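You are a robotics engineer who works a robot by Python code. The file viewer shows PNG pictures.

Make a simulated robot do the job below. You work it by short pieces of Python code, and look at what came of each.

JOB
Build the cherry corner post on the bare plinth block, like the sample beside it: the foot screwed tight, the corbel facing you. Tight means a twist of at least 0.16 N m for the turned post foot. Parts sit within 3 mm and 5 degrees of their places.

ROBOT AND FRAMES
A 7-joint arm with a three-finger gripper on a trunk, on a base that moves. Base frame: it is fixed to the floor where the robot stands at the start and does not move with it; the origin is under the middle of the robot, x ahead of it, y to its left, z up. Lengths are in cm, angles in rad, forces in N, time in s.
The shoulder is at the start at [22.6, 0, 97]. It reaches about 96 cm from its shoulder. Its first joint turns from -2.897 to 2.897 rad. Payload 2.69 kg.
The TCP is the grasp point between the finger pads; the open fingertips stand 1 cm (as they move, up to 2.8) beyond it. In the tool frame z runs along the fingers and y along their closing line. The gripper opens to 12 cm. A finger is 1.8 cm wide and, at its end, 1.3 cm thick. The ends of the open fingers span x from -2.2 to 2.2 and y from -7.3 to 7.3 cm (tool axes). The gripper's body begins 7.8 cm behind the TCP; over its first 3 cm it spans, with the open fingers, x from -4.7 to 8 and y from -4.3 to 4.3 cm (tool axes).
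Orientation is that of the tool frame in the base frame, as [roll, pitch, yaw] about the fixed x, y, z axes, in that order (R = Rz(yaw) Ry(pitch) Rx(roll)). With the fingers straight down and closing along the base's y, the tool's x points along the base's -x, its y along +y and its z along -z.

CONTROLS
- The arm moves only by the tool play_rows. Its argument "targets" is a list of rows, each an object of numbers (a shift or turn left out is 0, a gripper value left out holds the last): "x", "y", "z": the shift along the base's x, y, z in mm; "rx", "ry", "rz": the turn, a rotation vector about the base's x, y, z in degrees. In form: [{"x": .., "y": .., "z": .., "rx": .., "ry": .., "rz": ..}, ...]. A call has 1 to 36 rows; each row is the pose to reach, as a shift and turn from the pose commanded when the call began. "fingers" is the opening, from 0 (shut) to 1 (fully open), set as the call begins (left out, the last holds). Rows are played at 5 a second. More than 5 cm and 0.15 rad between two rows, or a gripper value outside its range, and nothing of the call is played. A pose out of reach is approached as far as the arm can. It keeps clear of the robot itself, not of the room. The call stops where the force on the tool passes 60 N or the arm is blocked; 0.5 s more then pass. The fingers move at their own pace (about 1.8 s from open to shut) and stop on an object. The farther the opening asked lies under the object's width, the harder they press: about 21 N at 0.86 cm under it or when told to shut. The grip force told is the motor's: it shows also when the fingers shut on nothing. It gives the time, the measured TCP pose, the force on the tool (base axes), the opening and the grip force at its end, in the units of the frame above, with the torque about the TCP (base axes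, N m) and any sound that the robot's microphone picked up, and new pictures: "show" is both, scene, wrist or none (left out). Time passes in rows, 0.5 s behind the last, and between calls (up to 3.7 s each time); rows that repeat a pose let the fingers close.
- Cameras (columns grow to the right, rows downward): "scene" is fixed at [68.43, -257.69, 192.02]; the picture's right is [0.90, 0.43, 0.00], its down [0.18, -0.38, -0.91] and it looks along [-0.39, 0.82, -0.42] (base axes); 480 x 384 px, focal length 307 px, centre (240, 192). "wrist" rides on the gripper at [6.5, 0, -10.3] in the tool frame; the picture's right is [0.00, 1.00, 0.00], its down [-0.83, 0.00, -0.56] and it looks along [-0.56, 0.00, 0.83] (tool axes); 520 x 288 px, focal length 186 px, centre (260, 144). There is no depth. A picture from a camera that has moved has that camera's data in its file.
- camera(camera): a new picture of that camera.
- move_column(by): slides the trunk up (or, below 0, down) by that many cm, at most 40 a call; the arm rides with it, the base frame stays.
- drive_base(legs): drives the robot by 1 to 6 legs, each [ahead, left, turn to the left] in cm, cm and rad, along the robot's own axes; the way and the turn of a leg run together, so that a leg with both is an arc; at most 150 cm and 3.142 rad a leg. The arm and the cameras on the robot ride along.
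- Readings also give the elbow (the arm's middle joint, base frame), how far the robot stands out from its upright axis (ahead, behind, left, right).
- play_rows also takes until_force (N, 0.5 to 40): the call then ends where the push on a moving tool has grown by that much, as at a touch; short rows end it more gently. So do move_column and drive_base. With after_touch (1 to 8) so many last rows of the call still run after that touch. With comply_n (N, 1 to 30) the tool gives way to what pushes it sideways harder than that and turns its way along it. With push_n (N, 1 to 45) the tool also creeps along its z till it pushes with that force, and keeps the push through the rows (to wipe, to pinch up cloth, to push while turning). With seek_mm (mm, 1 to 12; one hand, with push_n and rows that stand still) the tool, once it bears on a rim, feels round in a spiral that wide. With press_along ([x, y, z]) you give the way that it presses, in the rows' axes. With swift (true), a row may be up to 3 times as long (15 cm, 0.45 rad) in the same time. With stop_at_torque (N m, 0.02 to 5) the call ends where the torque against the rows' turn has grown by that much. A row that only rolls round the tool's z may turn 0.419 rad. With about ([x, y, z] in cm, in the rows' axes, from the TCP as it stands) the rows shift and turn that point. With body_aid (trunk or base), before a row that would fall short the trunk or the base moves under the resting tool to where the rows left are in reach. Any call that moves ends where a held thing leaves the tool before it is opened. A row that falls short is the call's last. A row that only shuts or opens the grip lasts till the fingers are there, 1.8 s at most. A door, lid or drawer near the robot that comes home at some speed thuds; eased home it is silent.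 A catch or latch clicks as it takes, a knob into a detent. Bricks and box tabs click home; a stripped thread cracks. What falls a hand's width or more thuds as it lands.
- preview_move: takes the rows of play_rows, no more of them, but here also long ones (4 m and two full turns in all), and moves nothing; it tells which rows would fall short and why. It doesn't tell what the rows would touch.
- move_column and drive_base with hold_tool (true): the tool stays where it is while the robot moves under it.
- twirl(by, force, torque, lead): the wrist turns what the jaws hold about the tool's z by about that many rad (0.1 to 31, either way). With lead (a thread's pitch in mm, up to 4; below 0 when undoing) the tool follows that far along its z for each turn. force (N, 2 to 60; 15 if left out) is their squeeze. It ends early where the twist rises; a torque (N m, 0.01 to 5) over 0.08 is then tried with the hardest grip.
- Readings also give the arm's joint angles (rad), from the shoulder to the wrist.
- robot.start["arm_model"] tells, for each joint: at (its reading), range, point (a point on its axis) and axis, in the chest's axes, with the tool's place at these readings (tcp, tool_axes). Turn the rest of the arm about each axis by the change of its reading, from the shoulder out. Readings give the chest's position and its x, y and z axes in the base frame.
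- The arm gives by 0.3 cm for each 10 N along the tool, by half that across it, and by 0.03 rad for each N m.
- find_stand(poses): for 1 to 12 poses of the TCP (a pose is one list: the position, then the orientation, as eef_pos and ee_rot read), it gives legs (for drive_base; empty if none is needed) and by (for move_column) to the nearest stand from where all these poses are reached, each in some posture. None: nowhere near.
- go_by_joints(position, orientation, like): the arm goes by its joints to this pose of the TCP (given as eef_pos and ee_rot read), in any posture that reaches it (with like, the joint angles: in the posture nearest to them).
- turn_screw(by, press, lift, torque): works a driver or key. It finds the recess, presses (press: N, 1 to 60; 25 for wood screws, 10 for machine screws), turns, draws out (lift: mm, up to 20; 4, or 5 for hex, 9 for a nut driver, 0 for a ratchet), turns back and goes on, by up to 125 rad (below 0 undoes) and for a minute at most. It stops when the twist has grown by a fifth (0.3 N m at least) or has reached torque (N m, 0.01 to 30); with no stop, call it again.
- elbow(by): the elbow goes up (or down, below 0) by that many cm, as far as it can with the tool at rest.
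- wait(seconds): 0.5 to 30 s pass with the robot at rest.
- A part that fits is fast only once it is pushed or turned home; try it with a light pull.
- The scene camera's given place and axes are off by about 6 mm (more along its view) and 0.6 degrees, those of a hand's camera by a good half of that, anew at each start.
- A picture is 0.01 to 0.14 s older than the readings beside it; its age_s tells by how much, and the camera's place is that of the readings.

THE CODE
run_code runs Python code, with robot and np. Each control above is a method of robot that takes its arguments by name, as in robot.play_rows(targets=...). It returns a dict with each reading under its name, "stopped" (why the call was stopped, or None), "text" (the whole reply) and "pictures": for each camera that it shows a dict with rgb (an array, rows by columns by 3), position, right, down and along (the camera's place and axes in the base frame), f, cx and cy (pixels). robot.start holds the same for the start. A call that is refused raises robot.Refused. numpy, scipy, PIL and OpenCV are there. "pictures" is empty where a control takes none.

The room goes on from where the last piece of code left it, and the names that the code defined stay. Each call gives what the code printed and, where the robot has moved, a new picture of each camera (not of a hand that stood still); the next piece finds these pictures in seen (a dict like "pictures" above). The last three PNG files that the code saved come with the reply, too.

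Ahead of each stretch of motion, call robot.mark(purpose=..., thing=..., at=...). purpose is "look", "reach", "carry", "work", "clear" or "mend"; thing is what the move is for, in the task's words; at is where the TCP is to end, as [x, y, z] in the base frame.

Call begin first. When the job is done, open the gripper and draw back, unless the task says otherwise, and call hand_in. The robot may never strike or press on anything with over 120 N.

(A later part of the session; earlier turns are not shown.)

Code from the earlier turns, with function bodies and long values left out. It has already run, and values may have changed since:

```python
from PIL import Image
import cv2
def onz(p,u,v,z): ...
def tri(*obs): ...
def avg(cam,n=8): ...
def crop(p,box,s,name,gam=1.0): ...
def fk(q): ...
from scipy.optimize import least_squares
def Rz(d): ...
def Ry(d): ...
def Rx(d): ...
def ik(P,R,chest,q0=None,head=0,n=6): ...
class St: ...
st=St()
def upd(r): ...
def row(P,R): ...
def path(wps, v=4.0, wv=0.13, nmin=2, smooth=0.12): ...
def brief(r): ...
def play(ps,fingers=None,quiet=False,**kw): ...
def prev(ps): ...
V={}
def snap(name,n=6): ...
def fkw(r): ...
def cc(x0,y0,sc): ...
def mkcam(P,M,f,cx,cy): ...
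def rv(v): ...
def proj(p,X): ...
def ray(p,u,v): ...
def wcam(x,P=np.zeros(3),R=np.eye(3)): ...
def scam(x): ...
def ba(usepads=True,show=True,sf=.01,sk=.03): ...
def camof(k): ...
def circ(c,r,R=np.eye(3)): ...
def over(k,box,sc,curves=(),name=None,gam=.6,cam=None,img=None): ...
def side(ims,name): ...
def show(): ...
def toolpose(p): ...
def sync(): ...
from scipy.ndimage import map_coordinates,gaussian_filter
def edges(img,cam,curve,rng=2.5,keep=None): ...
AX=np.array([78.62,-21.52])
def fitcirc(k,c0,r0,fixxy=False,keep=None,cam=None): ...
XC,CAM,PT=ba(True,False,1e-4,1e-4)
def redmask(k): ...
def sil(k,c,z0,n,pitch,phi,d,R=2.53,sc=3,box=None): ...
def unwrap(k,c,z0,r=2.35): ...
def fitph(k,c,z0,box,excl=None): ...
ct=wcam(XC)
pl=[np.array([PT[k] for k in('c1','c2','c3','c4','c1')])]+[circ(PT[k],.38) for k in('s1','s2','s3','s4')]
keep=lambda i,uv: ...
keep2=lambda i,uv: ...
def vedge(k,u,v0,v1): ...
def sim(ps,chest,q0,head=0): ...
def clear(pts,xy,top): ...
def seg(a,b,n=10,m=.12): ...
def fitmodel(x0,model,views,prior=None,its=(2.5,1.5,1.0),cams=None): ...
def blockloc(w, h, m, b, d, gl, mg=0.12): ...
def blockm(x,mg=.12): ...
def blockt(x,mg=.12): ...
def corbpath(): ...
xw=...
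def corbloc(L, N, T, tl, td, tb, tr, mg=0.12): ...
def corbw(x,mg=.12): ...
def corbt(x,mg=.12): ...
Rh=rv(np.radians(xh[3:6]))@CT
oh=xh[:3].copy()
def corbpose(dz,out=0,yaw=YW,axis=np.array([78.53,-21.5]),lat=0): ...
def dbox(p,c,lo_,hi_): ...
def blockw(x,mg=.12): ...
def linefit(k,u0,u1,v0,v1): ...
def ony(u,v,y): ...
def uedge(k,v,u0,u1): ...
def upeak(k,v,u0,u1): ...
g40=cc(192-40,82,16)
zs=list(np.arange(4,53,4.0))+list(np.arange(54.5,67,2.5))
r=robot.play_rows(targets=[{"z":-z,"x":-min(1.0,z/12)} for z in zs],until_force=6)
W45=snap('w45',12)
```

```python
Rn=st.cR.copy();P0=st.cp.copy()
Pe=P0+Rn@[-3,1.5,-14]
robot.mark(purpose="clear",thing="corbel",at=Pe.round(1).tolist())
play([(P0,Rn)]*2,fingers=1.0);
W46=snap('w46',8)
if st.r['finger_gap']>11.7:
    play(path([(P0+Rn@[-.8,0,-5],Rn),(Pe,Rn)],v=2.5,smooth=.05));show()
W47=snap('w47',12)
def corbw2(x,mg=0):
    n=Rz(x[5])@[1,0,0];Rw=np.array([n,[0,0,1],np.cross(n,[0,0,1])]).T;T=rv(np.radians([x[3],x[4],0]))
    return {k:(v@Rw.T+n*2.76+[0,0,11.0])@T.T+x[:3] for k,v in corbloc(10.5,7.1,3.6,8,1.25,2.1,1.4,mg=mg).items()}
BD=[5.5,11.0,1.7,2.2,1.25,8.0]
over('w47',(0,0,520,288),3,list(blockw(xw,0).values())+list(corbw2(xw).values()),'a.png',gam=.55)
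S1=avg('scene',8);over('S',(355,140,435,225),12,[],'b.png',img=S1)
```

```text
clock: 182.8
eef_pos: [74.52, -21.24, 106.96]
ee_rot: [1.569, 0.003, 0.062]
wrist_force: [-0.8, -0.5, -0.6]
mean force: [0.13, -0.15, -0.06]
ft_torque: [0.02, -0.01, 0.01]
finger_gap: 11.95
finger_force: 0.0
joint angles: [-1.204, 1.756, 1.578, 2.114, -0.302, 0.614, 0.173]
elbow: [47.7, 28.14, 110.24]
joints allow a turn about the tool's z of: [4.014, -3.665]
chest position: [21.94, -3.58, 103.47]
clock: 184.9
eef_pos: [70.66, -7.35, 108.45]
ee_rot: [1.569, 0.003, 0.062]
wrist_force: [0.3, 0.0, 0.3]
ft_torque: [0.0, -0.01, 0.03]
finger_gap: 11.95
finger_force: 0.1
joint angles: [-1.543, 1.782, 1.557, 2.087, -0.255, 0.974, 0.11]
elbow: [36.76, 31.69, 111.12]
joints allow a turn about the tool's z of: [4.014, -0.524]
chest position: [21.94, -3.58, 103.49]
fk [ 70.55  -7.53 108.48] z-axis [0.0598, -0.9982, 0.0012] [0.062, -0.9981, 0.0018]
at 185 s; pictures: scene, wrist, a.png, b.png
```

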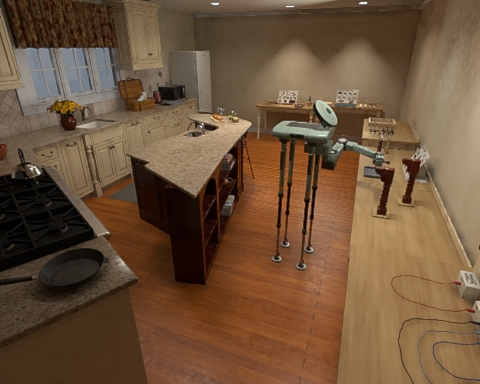

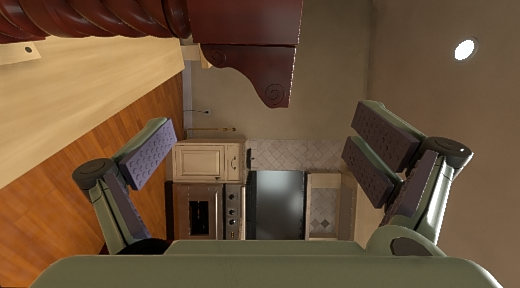

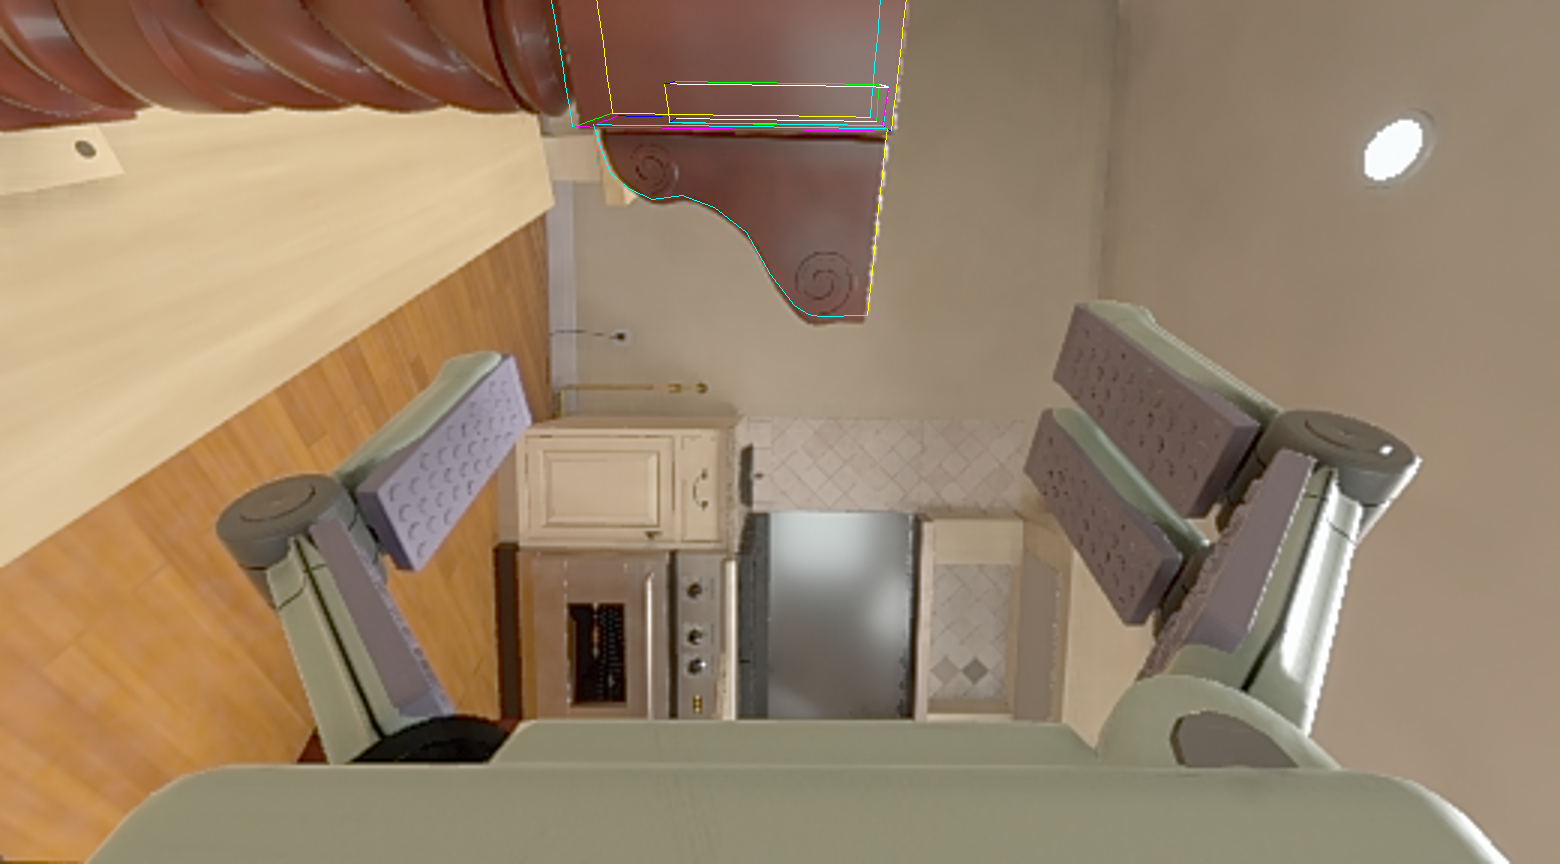

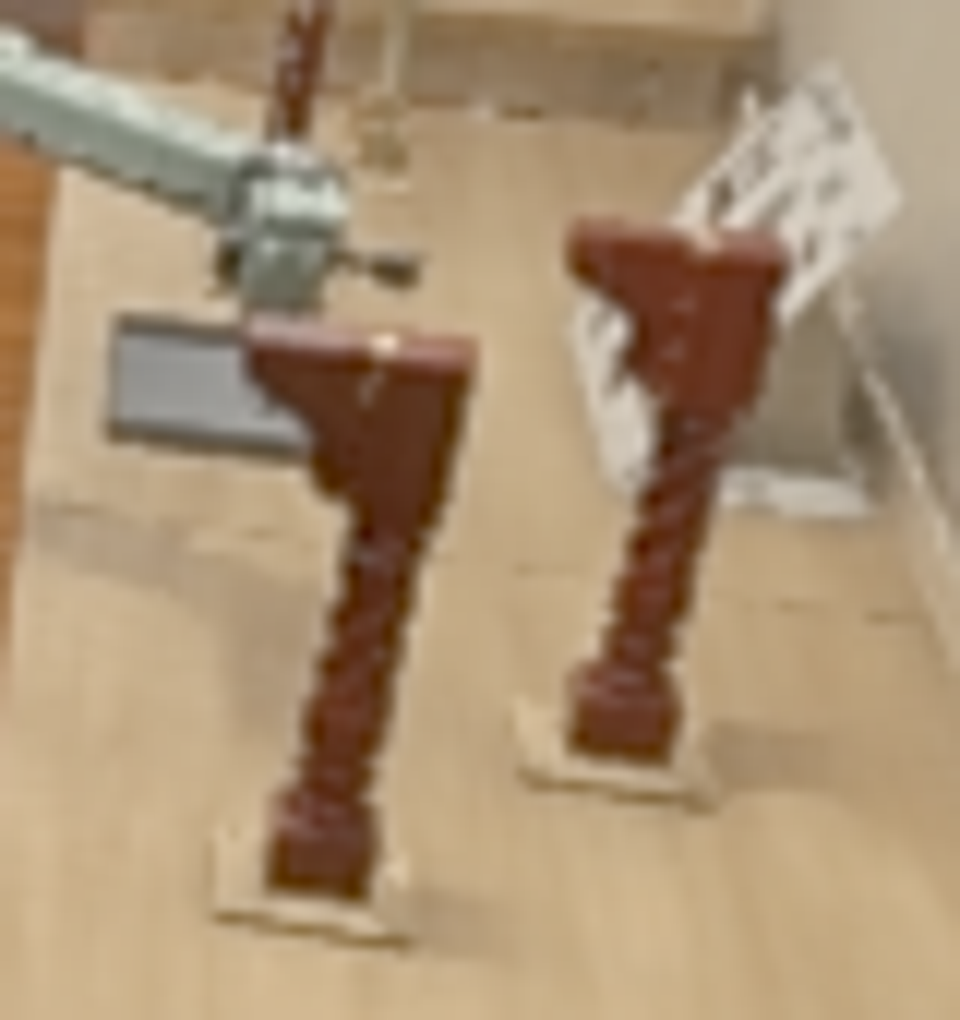

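```python
def bm(x):
    M=blockw(x[:6]);M['vbr']=M['vbr'][6:];M['tr2']=M['tr'][3:];M['br2']=M['br'][3:]
    C=corbw2(x[:6],.12);M['ctop']=C['topU']+[0,0,x[6]];return M
BD=[5.44,10.97,1.7,2.2,1.25,8.0]
x0=np.r_[78.45,-21.72,101.2,0,0,183.7,0]
for views in({'w46':['tr','br','vfr','vbr','ctop']},{'w47':['tr2','br2','vfr','ctop']},{'w46':['tr','br','vfr','vbr','ctop'],'w47':['tr2','br2','vfr','ctop']}):
    xf=fitmodel(x0,bm,views,prior=[.5,.5,.5,2,2,10,.5],its=(4,2.5,1.5,1));print(xf.round(2).tolist())
side([over('w46',(60,0,460,240),2,list(blockw(xf[:6],0).values())+list(corbw2(xf).values()),gam=.55),over('w47',(160,0,320,120),5,list(blockw(xf[:6],0).values())+list(corbw2(xf).values()),gam=.55)],'a.png')
print(np.abs(W45['rgb']-W46['rgb'])[:130,100:400].mean())
Image.fromarray((255*(W47['rgb']/255)**.55).astype(np.uint8)).crop((0,0,320,120)).resize((1600,600),Image.BICUBIC).save('b.png')
```

```text
rms 0.47 med 0.39
[78.32, -21.84, 101.21, -2.18, 0.83, 182.03, -0.29]
rms 0.34 med 0.2
[78.47, -21.77, 101.49, -4.25, -1.24, 185.58, -0.2]
rms 0.49 med 0.38
[78.39, -21.51, 101.26, 1.55, 0.25, 182.52, -0.16]
2.9529358974358972
at 185 s; pictures: a.png, b.png
```

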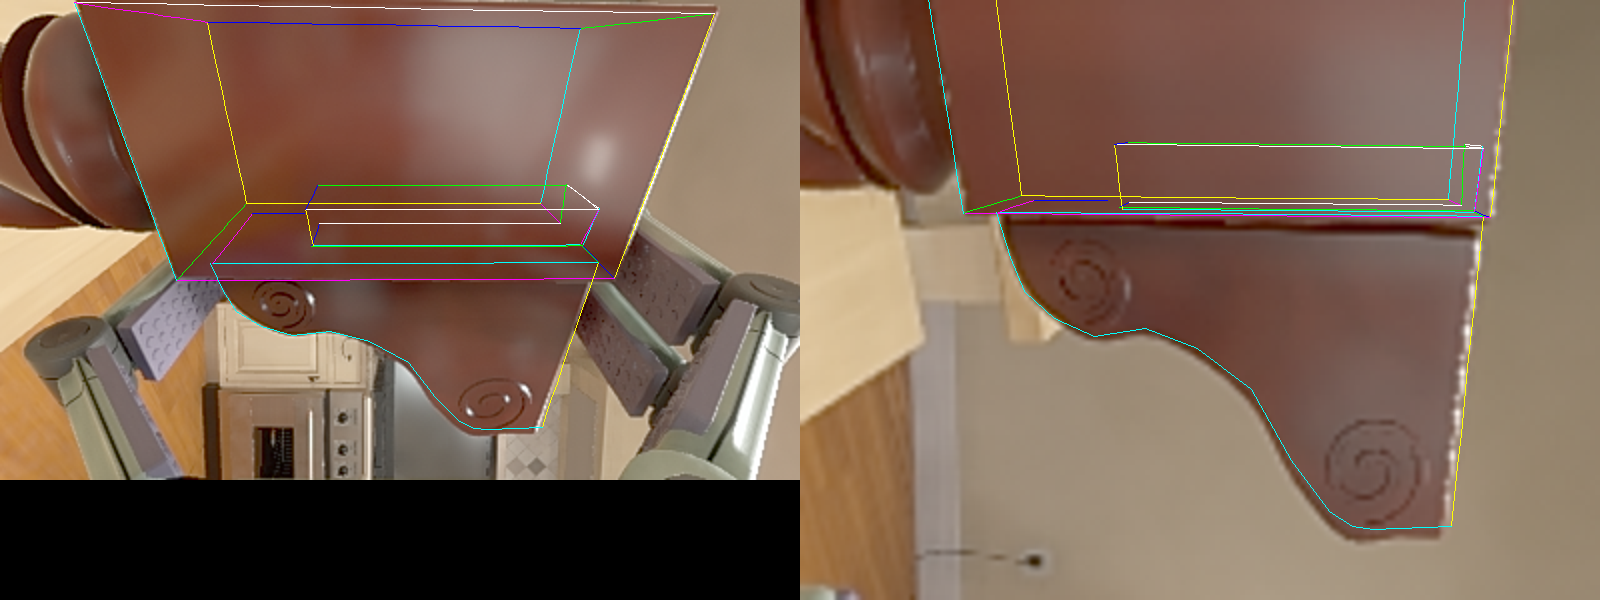

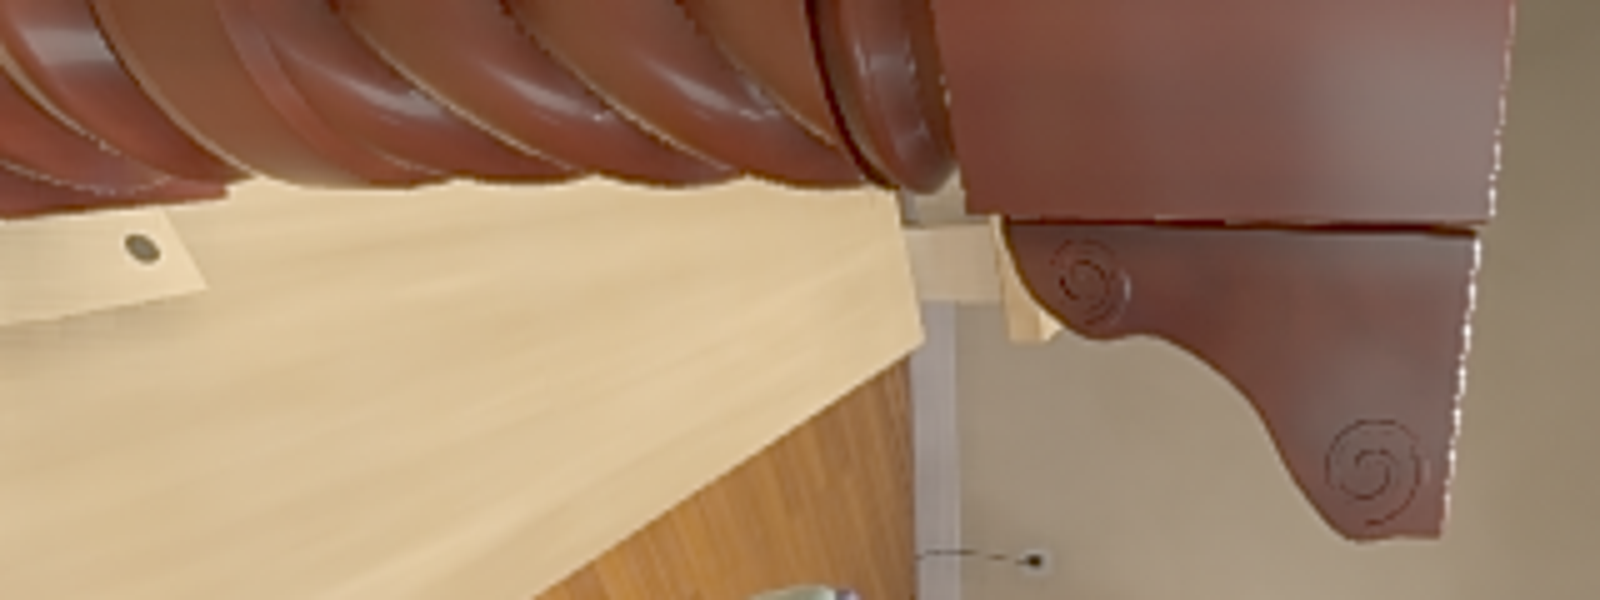

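```python
def fitline(k,a,b,half=3.5,n=120):
    img=np.sqrt(V[k]['rgb']);a=np.array(a,float);b=np.array(b,float);t=(b-a)/np.linalg.norm(b-a);nn=np.array([-t[1],t[0]])
    ss=np.linspace(0,1,n);ds=np.arange(-half,half+.01,.25)
    def prof(sl):
        q=a+ss[:,None,None]*(b-a)+(ds[None,:,None]+sl*(ss[:,None,None]-.5))*nn-.5
        return np.stack([map_coordinates(img[...,c],[q[...,1],q[...,0]],order=1) for c in range(3)],-1)
    sls=np.arange(-4,4,.05);sc=[(np.diff(prof(s_).mean(0),axis=0)**2).sum() for s_ in sls];s_=sls[np.argmax(sc)]
    return a-.5*s_*nn,b+.5*s_*nn
def plane(k,l):
    c=camof(k);v=np.cross(ray(c,*l[0])[1],ray(c,*l[1])[1]);return v/np.linalg.norm(v)
for k in('w45','w46'):
    lt=fitline(k,(418,10),(378,112));lb=fitline(k,(99,4),(144,134))
    d=np.cross(plane(k,lt),plane(k,lb));d/=np.linalg.norm(d);d*=np.sign(d[0]);print(k,np.round(lt,1).tolist(),np.round(lb,1).tolist(),'yaw',np.degrees(np.arctan2(d[1],d[0])),'pitch',np.degrees(d[2]))
k='w47';lt=fitline(k,(302.6,1),(298.2,42));lb=fitline(k,(187,1),(193,42))
d=np.cross(plane(k,lt),plane(k,lb));d/=np.linalg.norm(d);d*=np.sign(d[0]);print(k,'yaw',np.degrees(np.arctan2(d[1],d[0])),'pitch',np.degrees(d[2]))
print('lean',np.degrees(plane(k,fitline(k,(202,43),(296,44.6),half=1))[2]),np.degrees(plane('w46',fitline('w46',(150,139.5),(366,141)))[2]))
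BD=[5.5,11.05,1.7,2.2,1.25,8.0];xn=np.r_[78.6,-21.51,101.19,0,0,184]
over('w47',(0,0,320,120),5,pl+[circ([*AX,z],r_) for z,r_ in((85.4,2.5),(99.45,2.65))]+[blockw(xn,0)[k] for k in('tr','br','vfr')]+[corbw2(xn)[k] for k in('prof','topU','backU')],'a.png',gam=.55)
side([over(k,(60,0,460,240),2,gam=.55) for k in('w45','w46')],'b.png')
```

```text
w45 [[418.0, 10.0], [378.0, 112.0]] [[97.9, 4.4], [145.1, 133.6]] yaw 2.891415848718849 pitch 0.2160340611381866
w46 [[417.7, 9.9], [378.3, 112.1]] [[98.1, 4.3], [144.9, 133.7]] yaw 2.365044533188229 pitch 0.12329683704704317
w47 yaw -3.752782540887367 pitch 1.204360037870116
lean 0.10416411763907231 -0.0370817215290817
at 185 s; pictures: a.png, b.png
```

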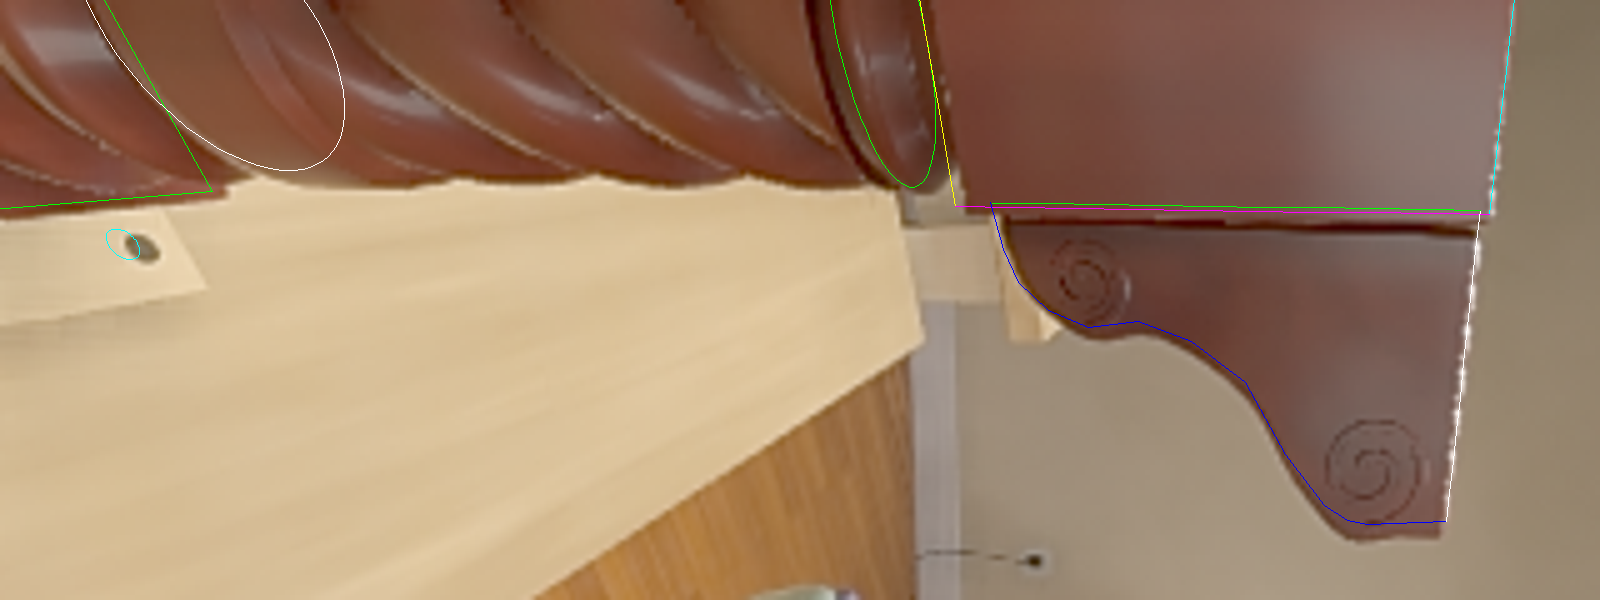

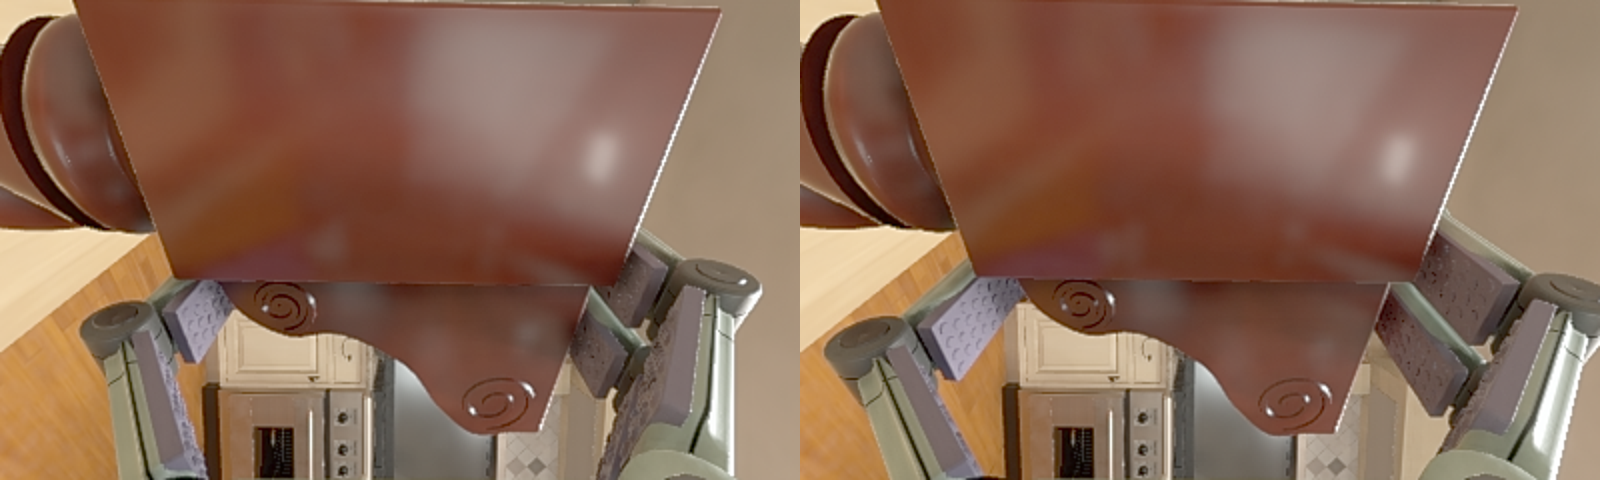

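```python
def face(k,cam,o,R,res=.04):
    X,Y=np.meshgrid(np.arange(-.5,8,res),np.arange(.5,-11,-res));P=np.stack([X,Y,0*X+1.8],-1)@R.T+o;uv=(proj(cam,P)-.5).astype(np.float32)
    return cv2.remap((255*(V[k]['rgb']/255)**.55).astype(np.float32),uv[...,0],uv[...,1],cv2.INTER_CUBIC)
c47=dict(camof('w47'))
ob=[(PT['s1'],(142/5,247/5)),(PT['c1'],(228/5,197/5)),(np.array([78.6,-21.51,101.22])+Rz(183)@[2.72,-2.72,0],(967/5,213/5)),(np.array([78.6,-21.51,112.2])+Rz(183)@[2.72,-2.72,0],(1492/5,220/5))]
r_=least_squares(lambda d:np.concatenate([proj({**c47,'position':c47['position']+d},P)-uv for P,uv in ob]),np.zeros(3));print(r_.x,r_.fun);c47['position']=c47['position']+r_.x
def hp(a,s):
    g=a.mean(-1);return gaussian_filter(g,s)-gaussian_filter(g,7)
ref=face('w37',ct,oh,Rh);ims=[ref]
for yaw in(176,180,183,186):
    n=Rz(yaw)@[1,0,0];Rw=np.array([n,[0,0,1],np.cross(n,[0,0,1])]).T;f_=face('w47',c47,np.array([78.6,-21.51,112.2])+n*2.88,Rw);ims.append(f_);out=[]
    for cx_,cy_,h in((1.25,-8.75,20),(5.65,-1.85,30)):
        i=int((.5-cy_)/.04);j=int((cx_+.5)/.04);m=cv2.matchTemplate(hp(f_,1)[i-h-10:i+h+10,j-h-10:j+h+10],hp(ref,1.8)[i-h:i+h,j-h:j+h],cv2.TM_CCOEFF_NORMED);a,b=np.unravel_index(m.argmax(),m.shape);out.append((round((b-10)*.04,2),round(-(a-10)*.04,2),round(float(m.max()),2)))
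    print(yaw,out)
Image.fromarray(np.clip(np.hstack(ims),0,255).astype(np.uint8)).save('a.png')
```

```text
[ 0.15  0.23 -0.13] [-0.38  0.59  0.4   0.3  -0.01 -0.41 -0.03 -0.25]
176 [(np.float64(0.08), np.float64(0.04), 0.53), (np.float64(-0.12), np.float64(-0.4), 0.41)]
180 [(np.float64(-0.04), np.float64(0.0), 0.56), (np.float64(-0.12), np.float64(-0.36), 0.63)]
183 [(np.float64(-0.12), np.float64(-0.04), 0.58), (np.float64(-0.12), np.float64(-0.28), 0.76)]
186 [(np.float64(-0.2), np.float64(-0.12), 0.58), (np.float64(-0.04), np.float64(-0.28), 0.81)]
at 185 s; pictures: a.png
```

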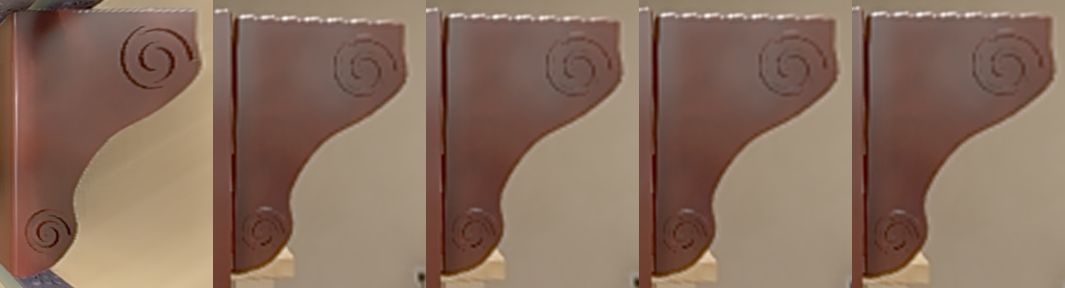

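Request:
hand_in()

```text
Handed in.
```

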